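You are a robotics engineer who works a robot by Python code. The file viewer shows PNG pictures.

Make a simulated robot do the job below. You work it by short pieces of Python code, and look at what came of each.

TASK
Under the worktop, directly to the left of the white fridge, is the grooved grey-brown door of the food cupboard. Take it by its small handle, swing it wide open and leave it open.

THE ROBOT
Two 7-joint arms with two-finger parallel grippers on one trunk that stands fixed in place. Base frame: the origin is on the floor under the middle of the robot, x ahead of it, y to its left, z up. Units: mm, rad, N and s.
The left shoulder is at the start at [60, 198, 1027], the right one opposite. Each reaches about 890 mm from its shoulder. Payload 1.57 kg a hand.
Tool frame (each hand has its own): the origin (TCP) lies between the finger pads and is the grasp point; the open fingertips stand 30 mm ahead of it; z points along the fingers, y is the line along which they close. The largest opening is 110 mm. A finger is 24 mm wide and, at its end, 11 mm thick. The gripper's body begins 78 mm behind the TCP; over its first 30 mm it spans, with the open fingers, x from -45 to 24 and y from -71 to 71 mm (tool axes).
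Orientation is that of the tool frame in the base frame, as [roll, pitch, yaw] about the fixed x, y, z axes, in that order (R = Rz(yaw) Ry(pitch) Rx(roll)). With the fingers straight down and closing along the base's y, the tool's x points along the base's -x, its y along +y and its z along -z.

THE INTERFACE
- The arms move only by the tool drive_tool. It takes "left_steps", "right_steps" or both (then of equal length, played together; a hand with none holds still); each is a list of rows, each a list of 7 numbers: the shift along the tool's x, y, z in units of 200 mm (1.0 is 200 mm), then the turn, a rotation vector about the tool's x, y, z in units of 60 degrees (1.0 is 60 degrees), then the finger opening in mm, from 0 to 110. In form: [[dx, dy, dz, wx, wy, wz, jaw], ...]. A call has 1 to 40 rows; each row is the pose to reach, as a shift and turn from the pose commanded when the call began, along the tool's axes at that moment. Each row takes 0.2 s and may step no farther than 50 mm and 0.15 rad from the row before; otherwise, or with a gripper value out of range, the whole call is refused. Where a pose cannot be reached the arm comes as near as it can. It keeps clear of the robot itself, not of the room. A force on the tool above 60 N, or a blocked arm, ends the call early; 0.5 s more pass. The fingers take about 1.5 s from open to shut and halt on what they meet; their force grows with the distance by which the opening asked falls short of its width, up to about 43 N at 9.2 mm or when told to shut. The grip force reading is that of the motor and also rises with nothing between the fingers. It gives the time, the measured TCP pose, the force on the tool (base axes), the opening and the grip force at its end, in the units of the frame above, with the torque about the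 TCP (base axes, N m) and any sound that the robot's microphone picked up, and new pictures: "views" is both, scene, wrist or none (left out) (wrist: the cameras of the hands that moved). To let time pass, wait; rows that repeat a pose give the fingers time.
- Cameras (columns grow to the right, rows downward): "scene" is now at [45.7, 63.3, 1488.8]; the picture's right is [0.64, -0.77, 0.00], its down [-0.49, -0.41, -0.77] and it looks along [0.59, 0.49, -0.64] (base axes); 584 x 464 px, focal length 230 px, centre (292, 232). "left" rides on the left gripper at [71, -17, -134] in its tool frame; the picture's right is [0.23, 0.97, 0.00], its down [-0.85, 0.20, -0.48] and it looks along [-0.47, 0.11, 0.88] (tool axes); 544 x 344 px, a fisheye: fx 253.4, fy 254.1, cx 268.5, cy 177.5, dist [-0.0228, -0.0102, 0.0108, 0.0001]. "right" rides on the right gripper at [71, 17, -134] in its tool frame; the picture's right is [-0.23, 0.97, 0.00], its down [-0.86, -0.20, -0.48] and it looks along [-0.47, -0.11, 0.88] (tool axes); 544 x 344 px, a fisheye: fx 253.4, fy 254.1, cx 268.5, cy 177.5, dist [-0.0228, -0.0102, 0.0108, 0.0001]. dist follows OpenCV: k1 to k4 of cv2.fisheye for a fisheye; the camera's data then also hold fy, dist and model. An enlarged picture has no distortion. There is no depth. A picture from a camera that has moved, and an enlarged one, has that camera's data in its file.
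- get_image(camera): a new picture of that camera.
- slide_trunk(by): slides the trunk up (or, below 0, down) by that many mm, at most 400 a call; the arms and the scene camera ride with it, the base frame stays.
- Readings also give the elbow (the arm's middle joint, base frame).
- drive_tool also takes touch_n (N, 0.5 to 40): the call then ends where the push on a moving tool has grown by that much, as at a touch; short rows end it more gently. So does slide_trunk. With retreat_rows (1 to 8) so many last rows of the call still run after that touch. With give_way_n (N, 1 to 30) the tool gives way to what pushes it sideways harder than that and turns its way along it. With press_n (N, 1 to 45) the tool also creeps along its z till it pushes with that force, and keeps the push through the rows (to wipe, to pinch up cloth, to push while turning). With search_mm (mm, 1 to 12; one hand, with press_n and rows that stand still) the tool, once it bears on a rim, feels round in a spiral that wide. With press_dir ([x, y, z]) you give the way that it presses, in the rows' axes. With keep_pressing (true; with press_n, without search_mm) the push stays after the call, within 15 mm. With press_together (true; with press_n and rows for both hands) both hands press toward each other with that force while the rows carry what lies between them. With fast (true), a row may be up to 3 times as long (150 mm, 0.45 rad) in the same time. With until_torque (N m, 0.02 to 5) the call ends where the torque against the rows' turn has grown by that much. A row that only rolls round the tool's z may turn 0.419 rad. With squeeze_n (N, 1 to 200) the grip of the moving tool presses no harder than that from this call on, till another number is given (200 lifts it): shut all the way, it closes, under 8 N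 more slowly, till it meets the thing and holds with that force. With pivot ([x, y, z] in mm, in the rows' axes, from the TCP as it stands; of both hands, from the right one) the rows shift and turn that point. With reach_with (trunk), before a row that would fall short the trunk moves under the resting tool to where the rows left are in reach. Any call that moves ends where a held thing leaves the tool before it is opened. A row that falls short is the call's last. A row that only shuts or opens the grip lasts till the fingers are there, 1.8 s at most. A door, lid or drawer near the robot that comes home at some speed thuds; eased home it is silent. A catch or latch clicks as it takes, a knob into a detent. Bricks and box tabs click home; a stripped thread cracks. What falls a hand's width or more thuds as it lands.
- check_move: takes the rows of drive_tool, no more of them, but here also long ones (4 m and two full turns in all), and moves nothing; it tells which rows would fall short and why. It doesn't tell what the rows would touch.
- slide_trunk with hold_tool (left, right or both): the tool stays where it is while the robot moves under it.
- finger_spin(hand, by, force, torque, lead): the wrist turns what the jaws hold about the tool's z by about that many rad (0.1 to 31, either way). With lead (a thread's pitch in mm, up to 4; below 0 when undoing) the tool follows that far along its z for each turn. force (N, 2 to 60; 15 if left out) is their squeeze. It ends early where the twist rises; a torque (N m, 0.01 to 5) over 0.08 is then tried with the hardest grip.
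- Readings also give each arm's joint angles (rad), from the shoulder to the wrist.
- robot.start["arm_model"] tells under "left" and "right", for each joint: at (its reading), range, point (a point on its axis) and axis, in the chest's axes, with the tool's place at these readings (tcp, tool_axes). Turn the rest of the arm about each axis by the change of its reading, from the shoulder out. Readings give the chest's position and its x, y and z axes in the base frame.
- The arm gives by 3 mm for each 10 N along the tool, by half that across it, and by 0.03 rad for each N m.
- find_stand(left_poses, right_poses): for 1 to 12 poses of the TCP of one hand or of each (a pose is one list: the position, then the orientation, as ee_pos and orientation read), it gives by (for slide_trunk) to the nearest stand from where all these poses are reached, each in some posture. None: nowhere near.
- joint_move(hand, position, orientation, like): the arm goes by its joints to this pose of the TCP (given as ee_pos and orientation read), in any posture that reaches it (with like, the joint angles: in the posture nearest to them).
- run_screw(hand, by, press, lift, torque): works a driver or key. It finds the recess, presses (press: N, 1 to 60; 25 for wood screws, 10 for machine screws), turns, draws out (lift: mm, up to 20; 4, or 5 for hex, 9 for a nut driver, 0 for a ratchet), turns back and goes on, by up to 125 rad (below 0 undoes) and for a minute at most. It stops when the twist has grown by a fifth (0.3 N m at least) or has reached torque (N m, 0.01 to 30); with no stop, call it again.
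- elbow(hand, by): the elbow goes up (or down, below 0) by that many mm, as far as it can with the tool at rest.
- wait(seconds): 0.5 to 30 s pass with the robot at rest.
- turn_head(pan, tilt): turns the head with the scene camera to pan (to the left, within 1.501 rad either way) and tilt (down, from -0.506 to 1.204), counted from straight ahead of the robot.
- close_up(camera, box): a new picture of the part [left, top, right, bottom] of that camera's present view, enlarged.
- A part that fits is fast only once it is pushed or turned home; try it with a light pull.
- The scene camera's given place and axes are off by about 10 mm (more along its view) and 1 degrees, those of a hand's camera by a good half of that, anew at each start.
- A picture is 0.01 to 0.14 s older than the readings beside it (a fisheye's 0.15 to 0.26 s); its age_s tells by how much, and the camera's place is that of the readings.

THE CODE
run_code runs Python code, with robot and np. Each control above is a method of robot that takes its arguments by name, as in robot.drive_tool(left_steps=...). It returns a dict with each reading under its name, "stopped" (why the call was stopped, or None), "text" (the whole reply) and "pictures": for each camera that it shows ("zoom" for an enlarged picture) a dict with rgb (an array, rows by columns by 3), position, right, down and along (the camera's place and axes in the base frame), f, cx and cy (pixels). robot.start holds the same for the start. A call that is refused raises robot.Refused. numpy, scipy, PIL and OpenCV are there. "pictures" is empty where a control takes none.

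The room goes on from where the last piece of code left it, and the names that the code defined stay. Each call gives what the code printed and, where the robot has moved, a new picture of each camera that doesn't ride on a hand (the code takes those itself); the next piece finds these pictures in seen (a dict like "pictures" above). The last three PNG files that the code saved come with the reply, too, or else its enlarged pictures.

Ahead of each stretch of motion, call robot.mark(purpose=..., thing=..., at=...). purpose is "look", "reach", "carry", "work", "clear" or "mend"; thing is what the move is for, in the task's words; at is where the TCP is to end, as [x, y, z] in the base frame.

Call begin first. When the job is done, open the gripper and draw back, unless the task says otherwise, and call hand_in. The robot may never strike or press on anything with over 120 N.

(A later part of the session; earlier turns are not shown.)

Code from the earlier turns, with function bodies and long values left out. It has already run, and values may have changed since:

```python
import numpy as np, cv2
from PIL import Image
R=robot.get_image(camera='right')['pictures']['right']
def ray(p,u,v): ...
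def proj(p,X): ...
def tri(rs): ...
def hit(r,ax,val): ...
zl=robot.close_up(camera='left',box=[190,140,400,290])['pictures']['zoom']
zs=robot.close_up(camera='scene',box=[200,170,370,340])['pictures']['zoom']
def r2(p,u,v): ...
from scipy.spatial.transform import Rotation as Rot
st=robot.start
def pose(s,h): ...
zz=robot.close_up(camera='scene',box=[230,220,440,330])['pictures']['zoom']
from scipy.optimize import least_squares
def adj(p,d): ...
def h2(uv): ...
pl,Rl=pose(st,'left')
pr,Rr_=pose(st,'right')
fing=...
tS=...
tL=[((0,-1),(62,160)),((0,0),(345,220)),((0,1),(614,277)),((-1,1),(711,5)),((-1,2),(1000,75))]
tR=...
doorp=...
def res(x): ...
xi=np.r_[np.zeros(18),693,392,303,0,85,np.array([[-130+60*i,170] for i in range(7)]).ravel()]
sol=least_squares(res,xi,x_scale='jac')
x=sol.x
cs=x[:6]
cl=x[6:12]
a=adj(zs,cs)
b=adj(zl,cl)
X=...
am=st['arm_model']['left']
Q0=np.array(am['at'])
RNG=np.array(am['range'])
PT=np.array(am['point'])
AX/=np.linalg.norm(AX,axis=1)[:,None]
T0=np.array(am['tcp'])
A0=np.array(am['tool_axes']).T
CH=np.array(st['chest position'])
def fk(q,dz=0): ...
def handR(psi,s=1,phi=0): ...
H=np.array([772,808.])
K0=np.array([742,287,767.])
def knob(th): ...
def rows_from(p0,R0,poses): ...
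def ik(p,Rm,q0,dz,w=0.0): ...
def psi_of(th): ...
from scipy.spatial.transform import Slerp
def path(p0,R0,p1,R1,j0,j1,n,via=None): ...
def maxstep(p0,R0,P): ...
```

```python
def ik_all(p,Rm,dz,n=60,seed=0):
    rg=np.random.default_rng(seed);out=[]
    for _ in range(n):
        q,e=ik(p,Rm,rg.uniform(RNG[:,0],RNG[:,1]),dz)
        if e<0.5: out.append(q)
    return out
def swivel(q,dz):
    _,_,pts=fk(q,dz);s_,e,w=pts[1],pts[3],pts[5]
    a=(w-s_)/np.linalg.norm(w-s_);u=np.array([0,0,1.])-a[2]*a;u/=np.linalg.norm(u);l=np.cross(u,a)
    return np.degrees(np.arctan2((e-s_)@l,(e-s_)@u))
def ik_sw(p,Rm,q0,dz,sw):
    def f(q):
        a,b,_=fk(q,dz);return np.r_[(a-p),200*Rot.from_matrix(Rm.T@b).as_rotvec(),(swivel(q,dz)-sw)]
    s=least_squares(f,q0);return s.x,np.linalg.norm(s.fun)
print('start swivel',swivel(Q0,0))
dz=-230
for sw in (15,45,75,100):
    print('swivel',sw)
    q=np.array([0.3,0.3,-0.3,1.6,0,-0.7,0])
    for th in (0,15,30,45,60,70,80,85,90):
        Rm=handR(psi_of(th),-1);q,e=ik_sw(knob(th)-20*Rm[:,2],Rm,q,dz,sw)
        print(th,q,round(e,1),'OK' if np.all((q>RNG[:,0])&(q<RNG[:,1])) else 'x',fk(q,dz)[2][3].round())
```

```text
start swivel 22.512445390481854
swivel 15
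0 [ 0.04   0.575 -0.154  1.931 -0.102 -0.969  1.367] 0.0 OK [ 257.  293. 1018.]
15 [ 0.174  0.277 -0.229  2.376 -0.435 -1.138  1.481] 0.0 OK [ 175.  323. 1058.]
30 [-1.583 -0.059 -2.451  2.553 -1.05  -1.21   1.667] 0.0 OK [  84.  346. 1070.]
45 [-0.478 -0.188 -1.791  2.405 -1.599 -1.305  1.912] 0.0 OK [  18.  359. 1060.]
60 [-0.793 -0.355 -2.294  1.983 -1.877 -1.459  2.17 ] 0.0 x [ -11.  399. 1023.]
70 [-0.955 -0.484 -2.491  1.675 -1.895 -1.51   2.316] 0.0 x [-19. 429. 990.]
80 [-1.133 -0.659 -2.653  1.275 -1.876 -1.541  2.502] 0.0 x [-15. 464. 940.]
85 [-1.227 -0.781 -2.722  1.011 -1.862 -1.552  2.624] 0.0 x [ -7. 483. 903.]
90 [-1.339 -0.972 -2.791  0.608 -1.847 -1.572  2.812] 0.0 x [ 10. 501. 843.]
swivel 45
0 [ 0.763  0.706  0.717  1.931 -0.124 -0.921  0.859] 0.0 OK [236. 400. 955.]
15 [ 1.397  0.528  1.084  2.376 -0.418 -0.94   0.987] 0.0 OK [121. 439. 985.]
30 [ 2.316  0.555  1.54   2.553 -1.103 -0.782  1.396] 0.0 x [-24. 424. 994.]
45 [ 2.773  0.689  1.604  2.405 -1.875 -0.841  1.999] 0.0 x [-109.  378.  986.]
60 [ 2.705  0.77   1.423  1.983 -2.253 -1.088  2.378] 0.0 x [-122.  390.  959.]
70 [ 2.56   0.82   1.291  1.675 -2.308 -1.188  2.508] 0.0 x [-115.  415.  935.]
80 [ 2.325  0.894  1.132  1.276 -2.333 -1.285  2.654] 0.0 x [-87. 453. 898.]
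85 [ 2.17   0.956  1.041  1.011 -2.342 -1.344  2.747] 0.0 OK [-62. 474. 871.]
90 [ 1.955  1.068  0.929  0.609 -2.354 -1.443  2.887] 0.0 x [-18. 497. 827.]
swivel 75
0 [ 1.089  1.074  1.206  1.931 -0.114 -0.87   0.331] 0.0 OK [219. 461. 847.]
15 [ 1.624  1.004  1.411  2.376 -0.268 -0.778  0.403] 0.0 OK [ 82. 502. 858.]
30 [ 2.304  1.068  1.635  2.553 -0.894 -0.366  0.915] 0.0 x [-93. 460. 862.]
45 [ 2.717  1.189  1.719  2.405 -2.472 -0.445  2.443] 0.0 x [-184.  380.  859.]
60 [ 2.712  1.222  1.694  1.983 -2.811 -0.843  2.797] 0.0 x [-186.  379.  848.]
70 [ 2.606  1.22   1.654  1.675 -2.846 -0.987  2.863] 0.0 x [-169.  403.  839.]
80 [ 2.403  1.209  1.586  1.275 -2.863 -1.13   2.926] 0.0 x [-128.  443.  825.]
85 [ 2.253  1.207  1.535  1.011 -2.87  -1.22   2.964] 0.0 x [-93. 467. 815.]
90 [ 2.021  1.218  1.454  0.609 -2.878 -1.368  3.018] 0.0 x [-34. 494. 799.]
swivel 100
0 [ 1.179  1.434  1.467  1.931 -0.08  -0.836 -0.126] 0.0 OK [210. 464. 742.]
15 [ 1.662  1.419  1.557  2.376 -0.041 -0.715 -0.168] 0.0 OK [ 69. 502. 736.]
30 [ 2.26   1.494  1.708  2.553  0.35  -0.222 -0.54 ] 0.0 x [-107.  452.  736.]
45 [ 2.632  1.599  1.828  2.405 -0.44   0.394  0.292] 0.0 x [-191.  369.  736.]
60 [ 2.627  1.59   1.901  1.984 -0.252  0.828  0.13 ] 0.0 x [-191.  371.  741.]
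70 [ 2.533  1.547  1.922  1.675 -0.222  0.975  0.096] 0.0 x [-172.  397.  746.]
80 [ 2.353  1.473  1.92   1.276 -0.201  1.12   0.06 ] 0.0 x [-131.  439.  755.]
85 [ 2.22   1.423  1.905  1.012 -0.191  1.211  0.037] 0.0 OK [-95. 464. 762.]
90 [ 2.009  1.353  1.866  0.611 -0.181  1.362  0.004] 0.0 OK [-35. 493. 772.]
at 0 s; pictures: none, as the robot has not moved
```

```python
import time
def rod(a,t):
    K=np.array([[0,-a[2],a[1]],[a[2],0,-a[0]],[-a[1],a[0],0]]);return np.eye(3)+np.sin(t)*K+(1-np.cos(t))*K@K
def fkJ(q,dz):
    Rm=np.eye(3);t=np.zeros(3);pts=np.zeros((7,3));ax=np.zeros((7,3))
    for i in range(7):
        pts[i]=Rm@PT[i]+t;ax[i]=Rm@AX[i]
        Ri=rod(AX[i],q[i]-Q0[i]);t=t+Rm@(PT[i]-Ri@PT[i]);Rm=Rm@Ri
    p=Rm@T0+t
    J=np.r_[np.cross(ax,p-pts).T,200*ax.T]
    return p+CH+[0,0,dz],Rm@A0,J,pts+CH+[0,0,dz]
def solve(p,Rm,q,dz,it=40):
    q=q.copy()
    for _ in range(it):
        a,b,J,_=fkJ(q,dz);e=np.r_[p-a,200*cv2.Rodrigues(Rm@b.T)[0].ravel()]
        if np.linalg.norm(e)<0.3: return q,True
        d=J.T@np.linalg.solve(J@J.T+25*np.eye(6),e);m=np.abs(d).max()
        q+=d*min(1,0.4/m)
    return q,False
def wrap(q): return (q+np.pi)%(2*np.pi)-np.pi
def margin(q):
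    q=wrap(q);return np.minimum(q-RNG[:,0],RNG[:,1]-q).min()
def manifold(p,Rm,dz,seeds):
    out=[]
    for q in seeds:
        q,ok=solve(p,Rm,q,dz)
        if not ok: continue
        pn=None
        for k in range(70):
            J=fkJ(q,dz)[2];n=np.linalg.svd(J)[2][-1]
            if pn is not None and n@pn<0:n=-n
            pn=n;q,ok=solve(p,Rm,q+0.2*n,dz,6)
            if ok: out.append(wrap(q))
    return out
t0=time.time()
seeds=[np.array([0.8,0.7,0.7,1.9,-0.1,-0.9,0.8]),np.array([0.8,0.7,0.7,1.9,3.0,0.9,-2.3])]
for dz in (-130,-230):
  for th in (30,45,60,75,88):
    for psi in (-20,-5,10,25):
        if psi+th>100: continue
        Rm=handR(psi,-1);M=manifold(knob(th)-20*Rm[:,2],Rm,dz,seeds)
        F=[(round(swivel(q,dz)),round(margin(q),2),int(np.sign(q[5]))) for q in M if margin(q)>0]
        if F:
            F.sort();b=max(F,key=lambda a:a[1])
            print(dz,th,psi,'best',b,'sw',sorted(set(int(a[0]//15*15) for a in F)))
        else: print(dz,th,psi,'none')
print(time.time()-t0)
```

```text
-130 30 -20 best (34, np.float64(0.32), 1) sw [0, 30, 45, 60, 75, 90, 105, 120]
-130 30 -5 best (24, np.float64(0.11), 1) sw [0, 15]
-130 30 10 none
-130 30 25 none
-130 45 -20 best (27, np.float64(0.2), 1) sw [0, 15, 30]
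-130 45 -5 best (12, np.float64(0.03), -1) sw [0]
-130 45 10 none
-130 45 25 none
-130 60 -20 best (34, np.float64(0.04), -1) sw [30]
-130 60 -5 best (20, np.float64(0.07), 1) sw [15]
-130 60 10 none
-130 60 25 none
-130 75 -20 none
-130 75 -5 best (35, np.float64(0.05), -1) sw [30, 120, 135]
-130 75 10 best (18, np.float64(0.09), -1) sw [0, 15]
-130 75 25 best (13, np.float64(0.12), -1) sw [0, 15]
-130 88 -20 none
-130 88 -5 none
-130 88 10 best (136, np.float64(0.19), 1) sw [15, 30, 45, 60, 75, 90, 105, 120, 135]
-230 30 -20 best (21, np.float64(0.23), 1) sw [0, 15, 30, 75, 90, 105, 120]
-230 30 -5 best (2, np.float64(0.01), -1) sw [0, 15, 90, 105, 120]
-230 30 10 none
-230 30 25 none
-230 45 -20 none
-230 45 -5 none
-230 45 10 none
-230 45 25 none
-230 60 -20 best (137, np.float64(0.04), -1) sw [135]
-230 60 -5 none
-230 60 10 none
-230 60 25 best (6, np.float64(0.04), -1) sw [0, 15, 30, 45, 60, 75]
-230 75 -20 none
-230 75 -5 best (141, np.float64(0.08), 1) sw [120, 135]
-230 75 10 best (13, np.float64(0.02), 1) sw [0]
-230 75 25 best (5, np.float64(0.08), -1) sw [0]
-230 88 -20 none
-230 88 -5 none
-230 88 10 best (27, np.float64(0.13), -1) sw [0, 15, 30, 45, 105, 120, 135]
2.3306782245635986
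at 0 s; pictures: none, as the robot has not moved
```

```python
seeds=[np.array([0.8,0.7,0.7,1.9,-0.1,-0.9,0.8]),np.array([0.8,0.7,0.7,1.9,3.0,0.9,-2.3])]
def branches(q):
    out=[]
    for a in (0,1):
        for b in (0,1):
            w=q.copy()
            if a: w[0]+=np.pi;w[1]*=-1;w[2]+=np.pi
            if b: w[4]+=np.pi;w[5]*=-1;w[6]+=np.pi
            out.append(wrap(w))
    return out
def allsol(p,Rm,dz):
    q,ok=solve(p,Rm,seeds[0],dz,80)
    if not ok: return []
    if wrap(q)[3]<0: return []
    return manifold(p,Rm,dz,branches(q))
for dz in (0,-100,-170):
  for th in (0,20,35,50,65,78,88):
    line=[]
    for psi in (-35,-20,-5,10):
        if psi+th>100 or psi+th<-10: continue
        Rm=handR(psi,-1);M=allsol(knob(th)-20*Rm[:,2],Rm,dz)
        d={}
        for q in M:
            m=margin(q)
            if m>0:
                k=('+' if q[1]>0 else '-')+('+' if q[5]>0 else '-')
                if m>d.get(k,(0,))[0]: d[k]=(round(float(m),2),round(swivel(q,dz)))
        print(dz,th,psi,dict(sorted(d.items())))
```

```text
0 0 -5 {'++': (0.62, 70), '+-': (0.62, 70), '-+': (0.06, 62), '--': (0.06, 62)}
0 0 10 {'++': (0.35, 82), '+-': (0.43, 91), '-+': (0.01, 73), '--': (0.01, 73)}
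0 20 -20 {'++': (0.64, 61), '+-': (0.64, 61), '-+': (0.18, 61), '--': (0.18, 61)}
0 20 -5 {'++': (0.11, 36), '+-': (0.11, 36)}
0 20 10 {'++': (0.3, 91), '+-': (0.41, 99), '-+': (0.12, 75), '--': (0.12, 75)}
0 35 -35 {'++': (0.41, 55), '+-': (0.4, 53), '-+': (0.26, 55), '--': (0.26, 55)}
0 35 -20 {'++': (0.42, 46), '+-': (0.42, 46), '-+': (0.25, 59), '--': (0.25, 59)}
0 35 -5 {'++': (0.12, 73), '+-': (0.12, 73), '-+': (0.09, 73), '--': (0.09, 73)}
0 35 10 {'++': (0.0, 95), '+-': (0.0, 95)}
0 50 -35 {'++': (0.15, 63), '+-': (0.11, 52), '-+': (0.14, 59), '--': (0.11, 52)}
0 50 -20 {'++': (0.23, 37), '+-': (0.23, 37), '-+': (0.28, 50), '--': (0.28, 50)}
0 50 -5 {'++': (0.22, 32), '+-': (0.22, 32), '-+': (0.27, 52), '--': (0.27, 52)}
0 50 10 {'-+': (0.11, 65), '--': (0.1, 65)}
0 65 -35 {}
0 65 -20 {'++': (0.06, 68), '+-': (0.04, 60), '-+': (0.05, 60), '--': (0.04, 60)}
0 65 -5 {'++': (0.14, 32), '+-': (0.14, 32), '-+': (0.26, 46), '--': (0.26, 46)}
0 65 10 {'++': (0.13, 27), '+-': (0.13, 27), '-+': (0.27, 47), '--': (0.27, 47)}
0 78 -35 {}
0 78 -20 {}
0 78 -5 {'++': (0.07, 84), '+-': (0.04, 103), '-+': (0.02, 57), '--': (0.02, 57)}
0 78 10 {'++': (0.16, 32), '+-': (0.16, 32), '-+': (0.21, 40), '--': (0.21, 40)}
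0 88 -35 {}
0 88 -20 {}
0 88 -5 {}
0 88 10 {'++': (0.18, 97), '+-': (0.15, 66), '-+': (0.06, 38), '--': (0.06, 38)}
-100 0 -5 {'++': (0.41, 71), '+-': (0.75, 79), '-+': (0.2, 71), '--': (0.2, 71)}
-100 0 10 {'++': (0.18, -72), '+-': (0.45, 94), '-+': (0.11, 78), '--': (0.11, 78)}
-100 20 -20 {'++': (0.42, 83), '+-': (0.42, 83), '-+': (0.16, 83), '--': (0.16, 83)}
-100 20 -5 {'++': (0.26, 86), '+-': (0.26, 86), '-+': (0.13, 86), '--': (0.13, 86)}
-100 20 10 {'++': (0.18, 70), '+-': (0.18, 70), '-+': (0.18, 70), '--': (0.18, 70)}
-100 35 -35 {'++': (0.35, 48), '+-': (0.35, 48), '-+': (0.45, 54), '--': (0.44, 54)}
-100 35 -20 {'++': (0.3, 42), '+-': (0.3, 42), '-+': (0.38, 61), '--': (0.38, 61)}
-100 35 -5 {'++': (0.1, 21), '+-': (0.1, 21)}
-100 35 10 {'++': (0.01, 50), '+-': (0.01, 50), '-+': (0.02, 87), '--': (0.01, 50)}
-100 50 -35 {'++': (0.12, 49), '+-': (0.12, 49), '-+': (0.21, 69), '--': (0.16, 55)}
-100 50 -20 {'++': (0.15, 31), '+-': (0.15, 31), '-+': (0.4, 56), '--': (0.37, 50)}
-100 50 -5 {'++': (0.12, 26), '+-': (0.12, 26), '-+': (0.38, 57), '--': (0.38, 57)}
-100 50 10 {}
-100 65 -35 {}
-100 65 -20 {'++': (0.01, 49), '+-': (0.01, 49), '-+': (0.14, 71), '--': (0.09, 56)}
-100 65 -5 {'++': (0.07, 25), '+-': (0.07, 26), '-+': (0.35, 52), '--': (0.35, 52)}
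-100 65 10 {'++': (0.09, 18), '+-': (0.09, 18), '-+': (0.46, 43), '--': (0.46, 43)}
-100 78 -35 {}
-100 78 -20 {}
-100 78 -5 {'++': (0.07, 126), '+-': (0.06, 46), '-+': (0.16, 66), '--': (0.13, 60)}
-100 78 10 {'++': (0.12, 24), '+-': (0.12, 24), '-+': (0.38, 48), '--': (0.39, 48)}
-100 88 -35 {}
-100 88 -20 {}
-100 88 -5 {}
-100 88 10 {'++': (0.2, 133), '+-': (0.17, 39), '-+': (0.25, 52), '--': (0.25, 52)}
-170 0 -5 {'++': (0.25, 46), '+-': (0.71, 86), '-+': (0.21, 73), '--': (0.25, 73)}
-170 0 10 {'++': (0.01, -79), '+-': (0.47, -63), '--': (0.17, 84)}
-170 20 -20 {'++': (0.34, 29), '+-': (0.34, 29), '-+': (0.09, 33), '--': (0.09, 33)}
-170 20 -5 {'++': (0.17, 31), '+-': (0.17, 32), '-+': (0.17, 87), '--': (0.17, 87)}
-170 20 10 {'++': (0.08, 82), '+-': (0.08, 127), '-+': (0.08, 82), '--': (0.08, 89)}
-170 35 -35 {'++': (0.29, 40), '+-': (0.29, 40), '-+': (0.51, 59), '--': (0.45, 52)}
-170 35 -20 {'++': (0.27, 27), '+-': (0.27, 27), '-+': (0.29, 31), '--': (0.29, 31)}
-170 35 -5 {'++': (0.06, 15), '+-': (0.06, 15)}
-170 35 10 {}
-170 50 -35 {'++': (0.05, 44), '+-': (0.05, 44), '-+': (0.24, 73), '--': (0.17, 58)}
-170 50 -20 {'++': (0.08, 24), '+-': (0.08, 24), '-+': (0.43, 61), '--': (0.4, 54)}
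-170 50 -5 {'++': (0.08, 17), '+-': (0.08, 17), '-+': (0.28, 69), '--': (0.28, 69)}
-170 50 10 {}
-170 65 -35 {}
-170 65 -20 {'++': (0.01, 129), '+-': (0.01, 129), '-+': (0.17, 77), '--': (0.11, 58)}
-170 65 -5 {'++': (0.01, 20), '+-': (0.01, 20), '-+': (0.41, 57), '--': (0.36, 57)}
-170 65 10 {'++': (0.01, 13), '+-': (0.01, 13), '-+': (0.47, 48), '--': (0.47, 48)}
-170 78 -35 {}
-170 78 -20 {}
-170 78 -5 {'++': (0.07, 132), '+-': (0.07, 132), '-+': (0.19, 66), '--': (0.16, 59)}
-170 78 10 {'++': (0.07, 20), '+-': (0.07, 20), '-+': (0.45, 51), '--': (0.45, 51)}
-170 88 -35 {}
-170 88 -20 {}
-170 88 -5 {}
-170 88 10 {'++': (0.17, 136), '+-': (0.14, 30), '-+': (0.33, 58), '--': (0.32, 58)}
at 0 s; pictures: none, as the robot has not moved
```

```python
def psi_of(th): return np.interp(th,[0,25,50,70,90],[8,-14,-17,-6,5])
for dz in (-120,-160,-200):
  up=np.array([0,0,-dz]);Rg=handR(8,-1);pg=K0-Rg[:,2]*130
  for sw in (30,50):
    qg,e=ik_sw(pg,Rg,np.array([0.76,0.7,0.7,1.93,-0.1,-0.9,0.86]),dz,sw)
    n=20;P=[]
    for i in range(1,n+1):
        u=i/n;a,b,_=fk(Q0+(qg-Q0)*u,0);P.append((a,b,70))
    ms=maxstep(pl,Rl,P)
    if dz==-160: print(qg,[ (p[0]-up).round().tolist() for p in P[::3]])
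    for th in list(range(0,81,7))+[81,84,87,90]:
        Rm=handR(psi_of(th),-1);P.append((knob(th)-20*Rm[:,2]+up,Rm,60))
    print(dz,sw,ms,len(P),robot.check_move(left_steps=rows_from(pl,Rl,P))['text'])
```

```text
-120 30 (np.float64(33.5462032951785), 0.12234624183697143) 36 every row is in reach
-120 50 (np.float64(33.396484237820324), 0.15083793333725692) 36 every row is in reach
[ 0.485  0.622  0.276  2.298 -0.136 -1.359  1.099] [[335.0, 344.0, 806.0], [421.0, 327.0, 775.0], [495.0, 305.0, 755.0], [554.0, 284.0, 747.0], [595.0, 268.0, 748.0], [617.0, 262.0, 755.0], [618.0, 266.0, 764.0]]
-160 30 (np.float64(32.10339391919384), 0.12249709540052074) 36 every row is in reach
[ 0.93   0.785  0.739  2.298 -0.229 -1.303  0.788] [[334.0, 344.0, 804.0], [416.0, 324.0, 762.0], [487.0, 294.0, 730.0], [544.0, 260.0, 715.0], [587.0, 236.0, 717.0], [612.0, 232.0, 735.0], [617.0, 255.0, 759.0]]
-160 50 (np.float64(32.385603902885855), 0.15123445698148488) 36 every row is in reach
-200 30 (np.float64(30.758775709818973), 0.12308049444166702) 36 left hand would fall short: row 29, 30, 31 (row 29: joint 1, 6 at its end (1 is at the shoulder); short by 11.0 mm and 0.017 rad; another posture of the arm reaches the last pose; with reach_with the robot looks for a place from which the rows are in reach)
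-200 50 (np.float64(31.584159517996945), 0.15173491429308572) 36 left hand would fall short: row 29, 30, 31 (row 29: joint 1, 6 at its end (1 is at the shoulder); short by 11.0 mm and 0.017 rad; another posture of the arm reaches the last pose; with reach_with the robot looks for a place from which the rows are in reach)
at 0 s; pictures: scene
```

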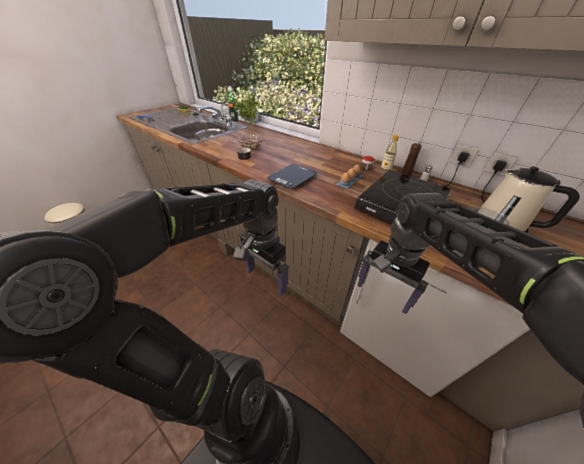

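```python
Rg=handR(8,-1);pg=K0-Rg[:,2]*130
robot.mark(purpose='reach',thing='small handle of the food cupboard door',at=[float(a) for a in pg])
s1=robot.slide_trunk(by=-140)
print(s1['text'])
zs2=robot.close_up(camera='scene',box=[230,160,400,330])['pictures']['zoom']
Image.fromarray(cv2.resize(zs2['rgb'],None,fx=2,fy=2,interpolation=cv2.INTER_LANCZOS4)).save('zs2.png')
print({k:v for k,v in zs2.items() if k!='rgb'})
print(proj(adj(zs2,cs),[734,283.6,772])*2)
```

```text
time: 2.3
left_ee_pos: [306.2, 346.6, 836.7]
left_orientation: [-3.14, -0.002, -3.141]
left_contact_force: [-0.4, -0.2, 0.5]
left_ft_torque: [0.01, -0.01, -0.01]
left_grip_width: 109.9
left_finger_force: 0.2
left_joint angles: [0.33, -0.36, 0.03, 2.244, -0.351, 1.173, -0.178]
left_elbow: [-8.9, 277.9, 1180.5]
right_ee_pos: [456.2, 74.0, 848.6]
right_orientation: [-3.139, -0.002, -3.141]
right_contact_force: [-0.2, -0.4, -0.5]
right_ft_torque: [0.02, 0.01, -0.02]
right_grip_width: 110.1
right_finger_force: 0.0
right_joint angles: [-0.742, 0.6, -0.073, 1.491, -0.239, 1.283, 0.773]
right_elbow: [211.2, -150.0, 1150.6]
trunk travel left (down, up): [-335.0, 255.0]
chest position: [0.6, 2.2, 887.1]
chest axes: [[1.0, 0.0, -0.001], [0.0, 1.0, -0.001], [0.001, 0.001, 1.0]]
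head pan, tilt: [0.696, 0.698]
{'position': array([  45.6,   63.2, 1349.5]), 'right': array([ 0.641, -0.768,  0.   ]), 'down': array([-0.494, -0.412, -0.765]), 'along': array([ 0.588,  0.49 , -0.644]), 'f': 629.1, 'cx': 229.2, 'cy': 196.5, 'age_s': 0.047}
[809.233 353.841]
at 2 s; pictures: scene, zs2.png
```

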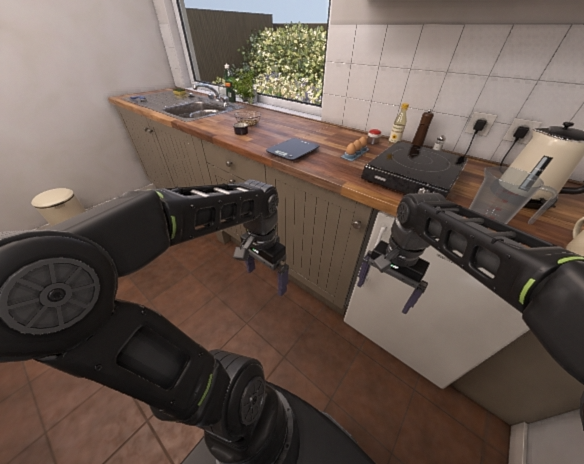

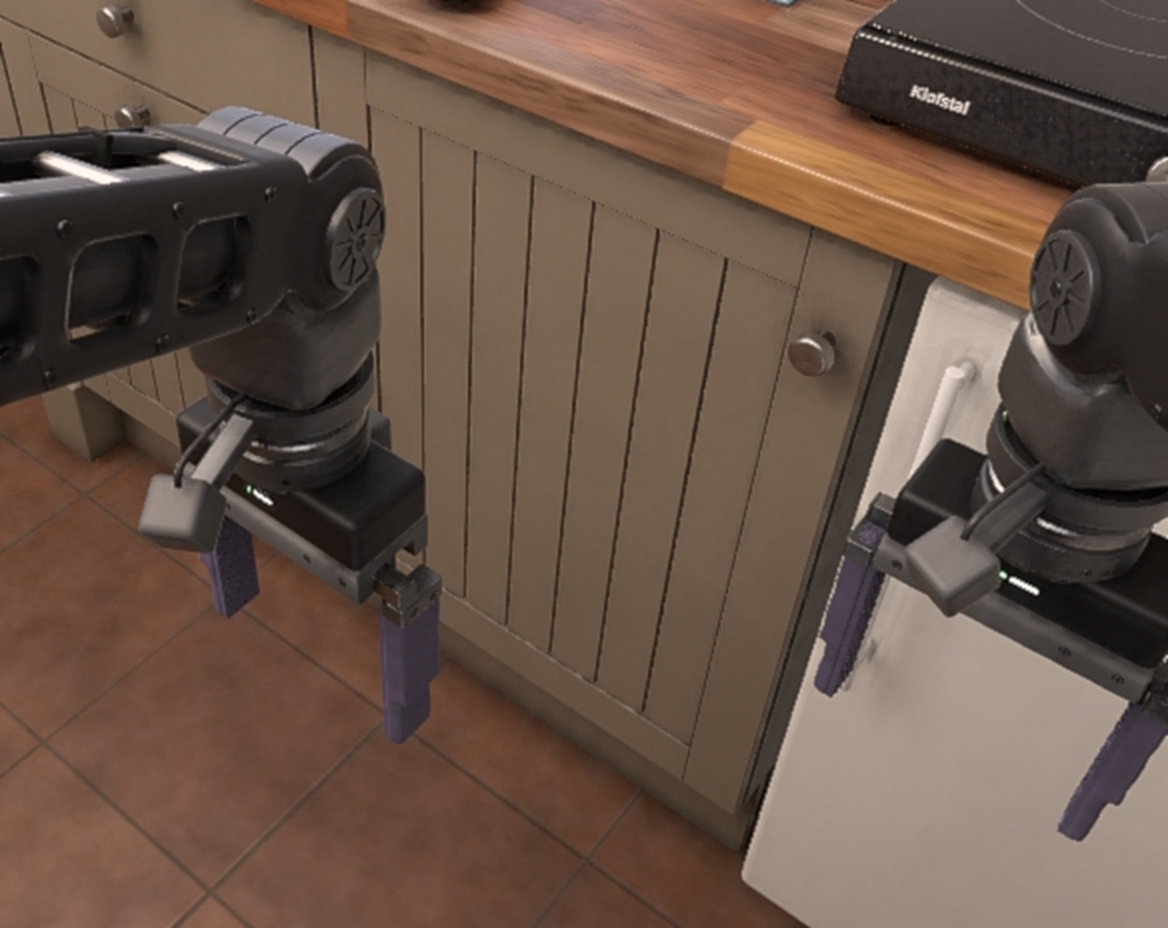

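```python
a1=adj(zs,cs);a2=adj(zs2,cs)
print('knob face',tri([r2(a1,939,437),r2(a2,809,356)]))
print('inner br',tri([r2(a1,836,765),r2(a2,690,746)]),'inner tr',tri([r2(a1,924,376),r2(a2,798,288)]))
print('hinge edge',[hit(r2(a2,313,60),0,X) for X in (755,765,775)],'free edge',[hit(r2(a2,893,268),0,X) for X in (755,765,775)])
dz=-140
K0=np.array([742,286,770.]);pg=K0-Rg[:,2]*130
p0,R0=pose(s1,'left')
qg,e=ik_sw(pg,Rg,np.array([0.76,0.7,0.7,1.93,-0.1,-0.9,0.86]),dz,30)
n=20;P=[]
for i in range(1,n+1):
    t=i/n;u=0.7*t+0.3*(3*t*t-2*t**3);a,b,_=fk(Q0+(qg-Q0)*u,dz)
    P.append((a+(p0-fk(Q0,dz)[0])*(1-u),b,110-45*u))
print(maxstep(p0,R0,P))
A=[(knob(th)-20*handR(psi_of(th),-1)[:,2],handR(psi_of(th),-1),60) for th in list(range(0,81,7))+[81,84,87,90]]
c=robot.check_move(left_steps=rows_from(p0,R0,P+A));print(c['text'])
if 'every row' in c['text']:
    s2=robot.drive_tool(left_steps=rows_from(p0,R0,P),views='wrist')
    print(s2['text'])
    W1=s2['pictures']['left']
    Image.fromarray(cv2.resize(W1['rgb'],None,fx=2,fy=2,interpolation=cv2.INTER_LANCZOS4)).save('w1.png')
    print(proj(W1,K0)*2)
```

```text
knob face (array([742.803, 286.763, 763.121]), [0.1, 0.1])
inner br (array([740.503, 307.706, 249.324]), [0.4, 0.4]) inner tr (array([751.513, 311.403, 807.619]), [1.7, 1.7])
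hinge edge [array([755.   , 789.49 , 826.046]), array([765.   , 799.937, 818.867]), array([775.   , 810.384, 811.689])] free edge [array([755.   , 250.127, 850.905]), array([765.   , 253.023, 844.075]), array([775.   , 255.919, 837.245])]
(np.float64(29.87094588174962), 0.13377635915951597)
every row is in reach
time: 7.4
left_ee_pos: [610.3, 268.9, 771.4]
left_orientation: [-1.567, 0.002, -1.43]
left_contact_force: [0.3, 0.2, 0.2]
left_ft_torque: [0.0, 0.0, 0.01]
left_grip_width: 64.8
left_finger_force: 0.0
left_joint angles: [0.799, 0.759, 0.576, 2.292, -0.236, -1.36, 0.888]
left_elbow: [237.5, 414.1, 1025.5]
right_ee_pos: [456.3, 73.9, 848.1]
right_orientation: [-3.139, -0.002, -3.141]
right_contact_force: [0.0, 0.4, -0.4]
right_ft_torque: [0.03, 0.01, -0.03]
right_grip_width: 110.1
right_finger_force: 0.0
right_joint angles: [-0.744, 0.6, -0.073, 1.496, -0.239, 1.279, 0.773]
right_elbow: [212.1, -148.0, 1157.5]
left joints allow a turn about the tool's z of: [4.363, -3.491]
trunk travel left (down, up): [-335.0, 255.0]
chest position: [2.2, 0.2, 888.9]
chest axes: [[1.0, 0.0, -0.0017], [0.0, 1.0, -0.001], [0.0017, 0.001, 1.0]]
head pan, tilt: [0.695, 0.698]
[542.05  233.365]
at 7 s; pictures: scene, w1.png
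```

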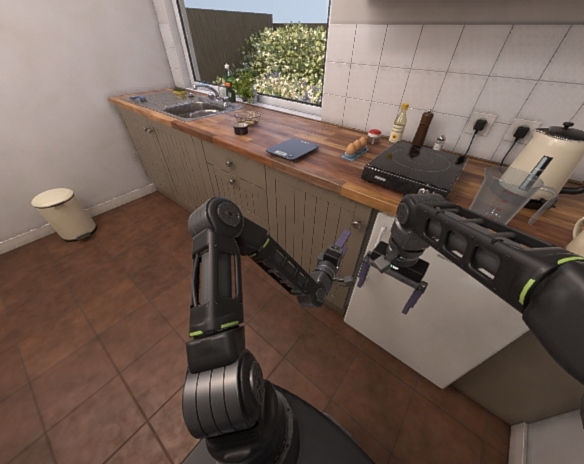

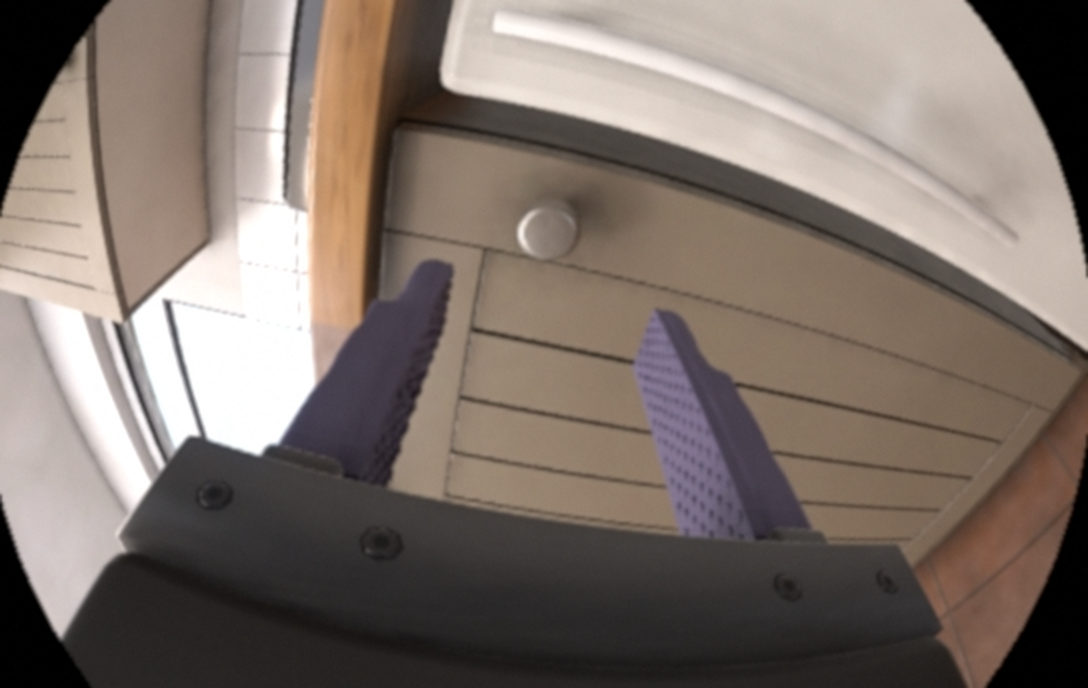

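```python
def zoom(cam,box,name):
    z=robot.close_up(camera=cam,box=box)['pictures']['zoom']
    Image.fromarray(cv2.resize(z['rgb'],None,fx=2,fy=2,interpolation=cv2.INTER_LANCZOS4)).save(name+'.png')
    print(name,{k:v for k,v in z.items() if k!='rgb'});return z
zw1=zoom('left',[180,50,340,210],'zw1')
zs3=zoom('scene',[240,160,400,320],'zs3')
zs4=zoom('scene',[320,200,385,265],'zs4')
```

```text
zw1 {'position': array([488.7, 181.5, 788.3]), 'right': array([ 0.032, -0.223, -0.974]), 'down': array([-0.594,  0.78 , -0.198]), 'along': array([ 0.804,  0.585, -0.107]), 'f': 747.8, 'cx': 303.3, 'cy': 439.5, 'age_s': 0.173}
zs3 {'position': array([  46.5,   63.3, 1350.2]), 'right': array([ 0.641, -0.768, -0.   ]), 'down': array([-0.494, -0.412, -0.765]), 'along': array([ 0.587,  0.49 , -0.644]), 'f': 668.4, 'cx': 210.8, 'cy': 208.8, 'age_s': 0.017}
zs4 {'position': array([  46.5,   63.3, 1350.2]), 'right': array([ 0.641, -0.768, -0.   ]), 'down': array([-0.494, -0.412, -0.765]), 'along': array([ 0.587,  0.49 , -0.644]), 'f': 1645.4, 'cx': -139.9, 'cy': 228.4, 'age_s': 0.017}
at 7 s; pictures: zw1.png, zs3.png, zs4.png
```

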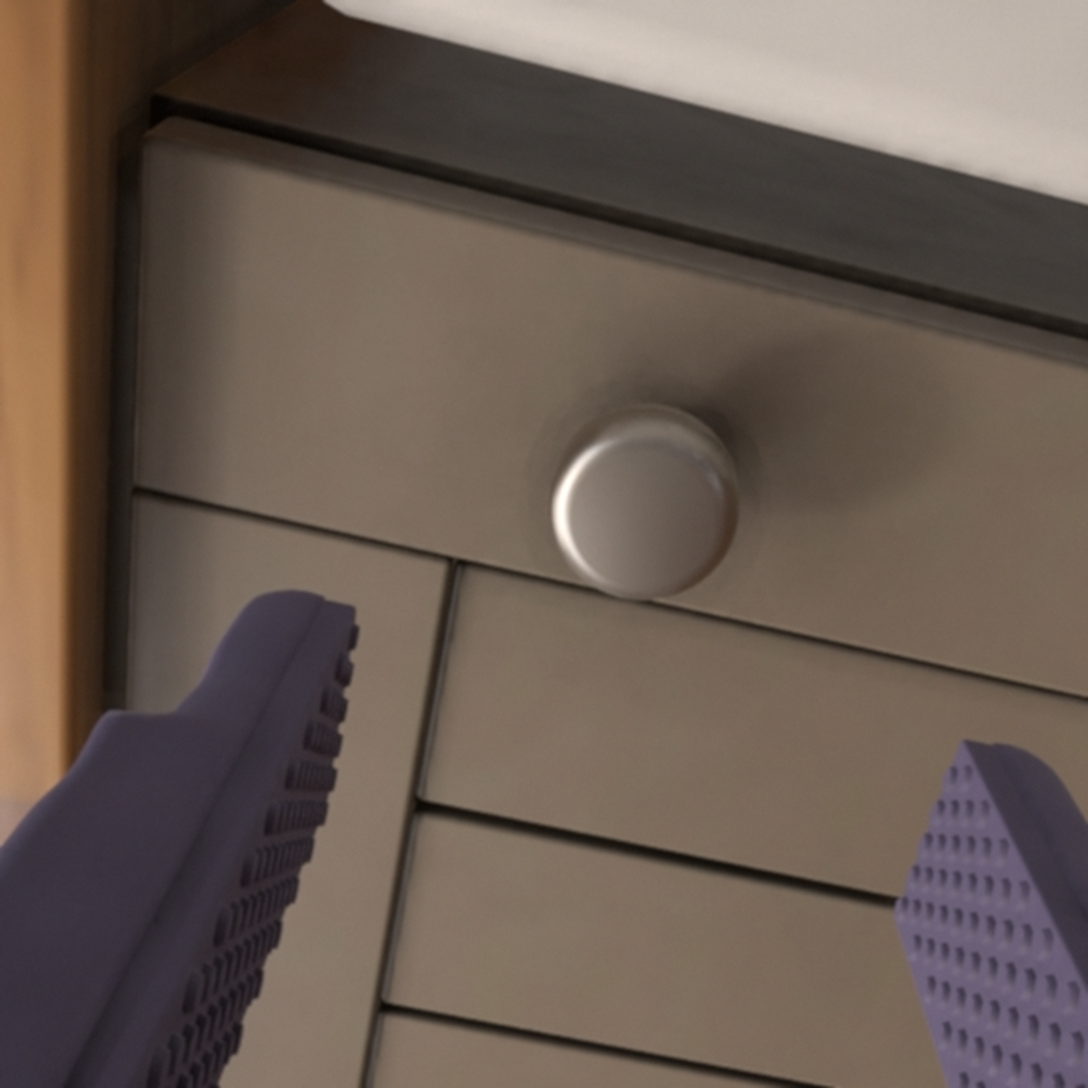

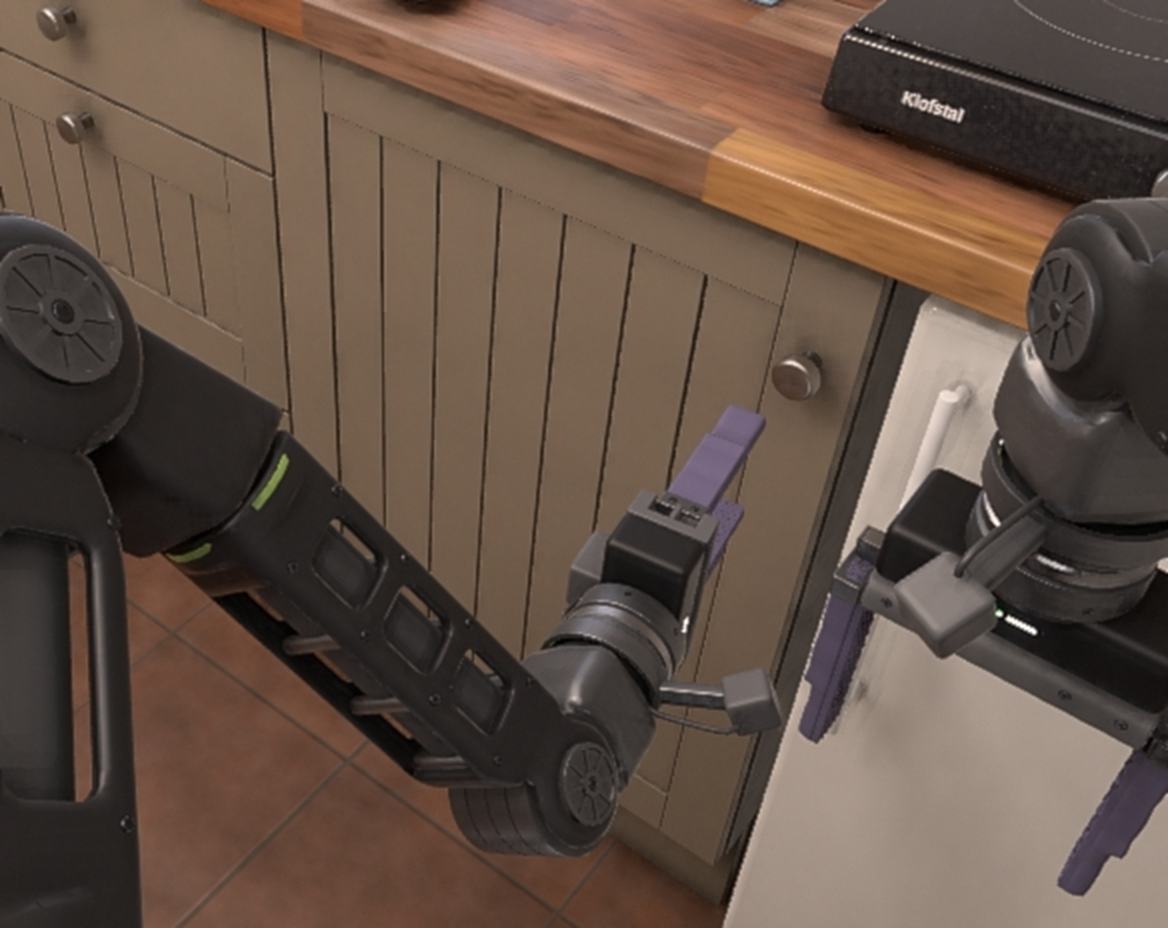

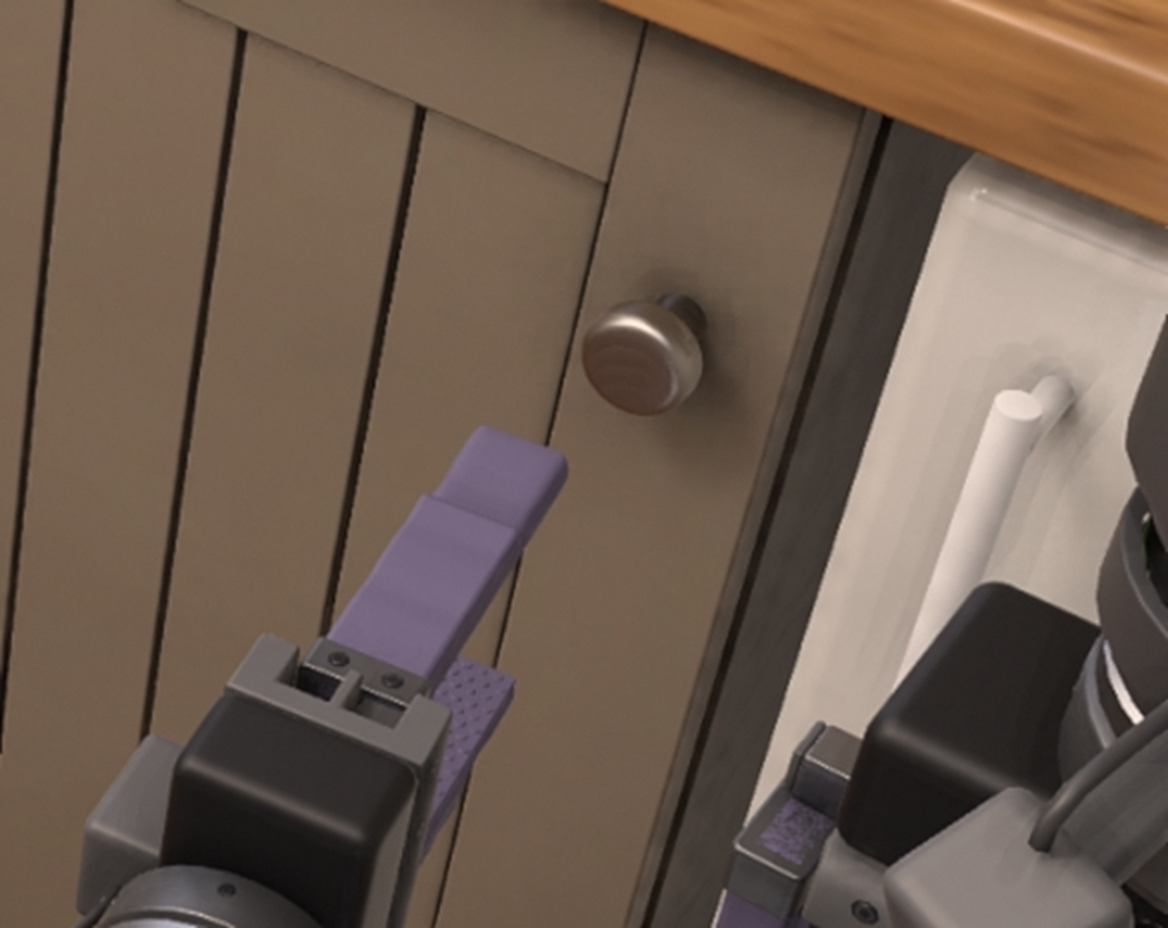

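```python
p2,R2=pose(s2,'left')
def tooladj(p,Rt,d): return adj(p,np.r_[Rt@d[:3],Rt@d[3:]])
def res2(x,full=False):
    cs,cl,cr=x[:6],x[6:12],x[12:18]; x0,y0,s,yaw=x[18:22]; DX=x[22]; kn=x[23:26]; yf,yh=x[26:28]; rest=x[28:]
    dp=rest[:14].reshape(-1,2); tp=rest[14:20].reshape(-1,2); ez=rest[20:]
    Rz=Rot.from_euler('z',yaw).as_matrix()
    T=lambda ij: np.array([x0,y0,0])+Rz@np.array([ij[0]*s,ij[1]*s,0])
    D=lambda y,z,d=0: np.array([x0,y0,0])+Rz@np.array([DX+d,y-y0,z])
    o=[cs[:3]/10,cs[3:]/0.0175,cl[:3]/5,cl[3:]/0.01,cr[:3]/6,cr[3:]/0.01]
    a=adj(zz,cs)
    for X,uv in fing: o.append((proj(a,X)-h2(uv))/3)
    a=adj(zs,cs); b=tooladj(zl,Rl,cl); c=adj(R,cr); a2=adj(zs2,cs);a3=adj(zs3,cs);a4=adj(zs4,cs);w=tooladj(zw1,R2,cl);wf=tooladj(W1,R2,cl)
    for ij,uv in tS: o.append((proj(a,T(ij))-h2(uv))/1)
    for ij,uv in tL: o.append((proj(b,T(ij))-h2(uv))/1)
    for ij,uv in tR: o.append((proj(c,T(ij))-h2(uv))/1)
    for (u1,u2),(y,z) in zip(doorp,dp):
        o.append((proj(a,D(y,z))-h2(u1))/2); o.append((proj(b,D(y,z))-h2(u2))/2)
    o+= [(proj(a3,D(*dp[1]))-h2((668,795)))/1.5,(proj(wf,D(*dp[1]))-h2((1032,408)))/1.5]
    for (u1,u2),(y,z) in zip([((608,183),(455,561)),((421,108),(420,804)),((242,32),(383,1008))],tp):
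        o.append((proj(a4,D(y,z))-h2(u1))/2); o.append((proj(w,D(y,z))-h2(u2))/2)
    o+=[(proj(a4,kn)-h2((630,367)))/2,(proj(w,kn)-h2((640,517)))/2,(proj(a,kn)-h2((939,437)))/1.5]
    o+=[(proj(a4,p2+R2@[12,32.4,30])-h2((514,679)))/3,(proj(a4,p2+R2@[0,-40,29])-h2((525,441)))/5]
    o+=[(proj(w,p2+R2@[12,-32.4,30])-h2((355,607)))/6,(proj(w,p2+R2@[12,32.4,30])-h2((965,741)))/6,(proj(w,p2+R2@[-12,32.4,30])-h2((896,905)))/6]
    E=[(a3,yh,(264,30)),(a3,yh,(274,178)),(a3,yh,(288,412)),(b,yh,(737,425)),(b,yh,(908,792)),(a4,yf,(863,108)),(a4,yf,(628,915)),(w,yf,(147,135)),(w,yf,(1085,368))]
    for (cam,y,uv),z in zip(E,ez): o.append((proj(cam,D(y,z))-h2(uv))/2)
    return np.concatenate(o)
xi=np.r_[x[:6],Rl.T@x[6:9],Rl.T@x[9:12],x[12:23],740,286,768,252,805,(x[23:].reshape(-1,2)+[x[19],0]).ravel(),315,800,375,800,435,800,[830,700,450,156,600,850,600,860,700]]
sol=least_squares(res2,xi,x_scale='jac');x2=sol.x
cov=np.linalg.inv(sol.jac.T@sol.jac);sd=np.sqrt(np.diag(cov))
print(sol.cost,x2[:18]);print('grid',x2[18:23],'door X',x2[18]+x2[22],'knob',x2[23:26],sd[23:26],'yf,yh',x2[26:28],sd[26:28]);print(x2[28:])
print(np.abs(res2(x2)).round(1))
cs=x2[:6];cl=x2[6:12]
a4=adj(zs4,cs)
print('stem base',hit(r2(a4,683,317),0,x2[18]+x2[22]),'dia',184/2/747.8*((x2[23:26]-zw1['position'])@zw1['along']))
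```

```text
25.09970681996326 [ -7.867 -20.489  -9.719  -0.022   0.008  -0.008  -1.858  -0.908  11.114
   0.008  -0.01    0.004  -0.316   0.864   3.257   0.008  -0.006  -0.007]
grid [703.894 381.127 300.011   0.002  60.915] door X 764.8088995070982 knob [734.584 284.587 771.345] [2.624 1.405 1.134] yf,yh [252.242 801.377] [1.177 3.829]
[251.604 158.827 315.059 216.524 373.954 224.713 434.519 226.437 495.264
 224.663 555.219 224.416 616.112 223.965 314.3   801.592 372.412 800.072
 432.791 800.076 852.432 711.98  434.742 161.255 597.811 854.818 541.363
 862.822 699.95 ]
[0.8 2.  1.  1.2 0.4 0.5 0.4 0.2 2.2 0.8 1.  0.4 0.1 0.1 0.5 0.8 0.6 0.7
 0.4 0.7 0.2 0.4 0.4 0.4 0.5 0.5 0.7 0.2 0.1 0.8 0.8 0.4 0.9 0.1 0.3 0.7
 0.5 1.3 0.3 0.  0.4 0.3 0.2 0.1 0.2 0.4 0.1 0.6 0.4 1.1 0.4 0.3 0.  0.
 0.3 0.3 0.8 0.1 0.8 0.2 0.4 1.2 1.9 0.1 0.7 0.9 0.3 0.6 0.9 1.2 0.4 0.4
 0.3 0.8 0.9 0.3 0.2 0.  0.2 0.  0.2 0.2 0.2 0.6 0.4 0.2 0.2 0.2 0.2 0.1
 0.1 0.1 0.2 0.1 0.1 0.1 0.1 0.2 0.  0.2 0.3 0.2 0.1 0.2 0.2 0.4 0.2 0.5
 0.3 0.1 0.1 0.2 0.3 0.1 0.1 0.3 0.1 0.1 0.1 0.  0.3 0.5 0.1 0.  0.8 0.9
 0.9 1.1 0.3 0.7 1.2 0.4 0.8 0.8 0.8 0.8 0.3 0.  0.1 0.  0.5 0.  0.4 0.2
 0.3 0.1 0.2 0.1 0.  0.  0.1 0.3 0.  0.2]
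stem base [764.809 284.164 769.753] dia 31.966367117896393
at 7 s; pictures: none, as the robot has not moved
```

```python
K0=np.array([741,284.6,771.]);H=np.array([770,801.])
Rg=handR(8,-1);pgrip=K0-17*Rg[:,2]
robot.mark(purpose='reach',thing='small handle of the food cupboard door',at=[float(a) for a in pgrip])
us=[0.12,0.32,0.54,0.73,0.87,0.96,1.0]
P=[(p2+(pgrip-p2)*u,Rg,65-15*u) for u in us]
A=[(knob(th)-17*handR(psi_of(th),-1)[:,2],handR(psi_of(th),-1),60) for th in list(range(4,91,4))+[90]]
c=robot.check_move(left_steps=rows_from(p2,R2,P+A));print(c['text'])
s3=robot.drive_tool(left_steps=rows_from(p2,R2,P),views='wrist');print(s3['text'])
p3,R3=pose(s3,'left')
zw2=zoom('left',[200,100,360,260],'zw2')
zs5=zoom('scene',[320,200,385,265],'zs5')
w=tooladj(zw2,R3,cl);print(proj(w,x2[23:26])*2+.5)
```

```text
every row is in reach
time: 9.7
left_ee_pos: [725.5, 281.9, 772.3]
left_orientation: [-1.57, 0.0, -1.437]
left_contact_force: [-0.1, 0.1, 0.8]
left_ft_torque: [-0.02, 0.03, -0.01]
left_grip_width: 49.8
left_finger_force: 0.0
left_joint angles: [0.679, 0.908, 0.569, 1.864, -0.206, -1.093, 0.883]
left_elbow: [274.2, 392.1, 993.0]
right_ee_pos: [456.3, 73.9, 848.1]
right_orientation: [-3.139, -0.002, -3.141]
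right_contact_force: [0.1, -0.1, 0.4]
right_ft_torque: [0.03, -0.05, -0.04]
right_grip_width: 110.1
right_finger_force: 0.1
right_joint angles: [-0.744, 0.599, -0.073, 1.496, -0.241, 1.279, 0.775]
right_elbow: [212.1, -148.0, 1157.5]
left joints allow a turn about the tool's z of: [4.712, -3.491]
trunk travel left (down, up): [-335.0, 255.0]
chest position: [2.4, 0.2, 888.9]
chest axes: [[1.0, 0.0, -0.0019], [0.0, 1.0, -0.001], [0.0019, 0.001, 1.0]]
head pan, tilt: [0.695, 0.698]
zw2 {'position': array([601. , 192.9, 788.5]), 'right': array([ 0.032, -0.228, -0.973]), 'down': array([-0.589,  0.783, -0.202]), 'along': array([ 0.808,  0.579, -0.109]), 'f': 791.3, 'cx': 229.8, 'cy': 262.7, 'age_s': 0.202}
zs5 {'position': array([  46.8,   63.3, 1350.2]), 'right': array([ 0.641, -0.768, -0.001]), 'down': array([-0.495, -0.412, -0.765]), 'along': array([ 0.587,  0.49 , -0.644]), 'f': 1645.4, 'cx': -139.9, 'cy': 228.4, 'age_s': 0.046}
[491.005 518.549]
at 10 s; pictures: scene, zw2.png, zs5.png
```

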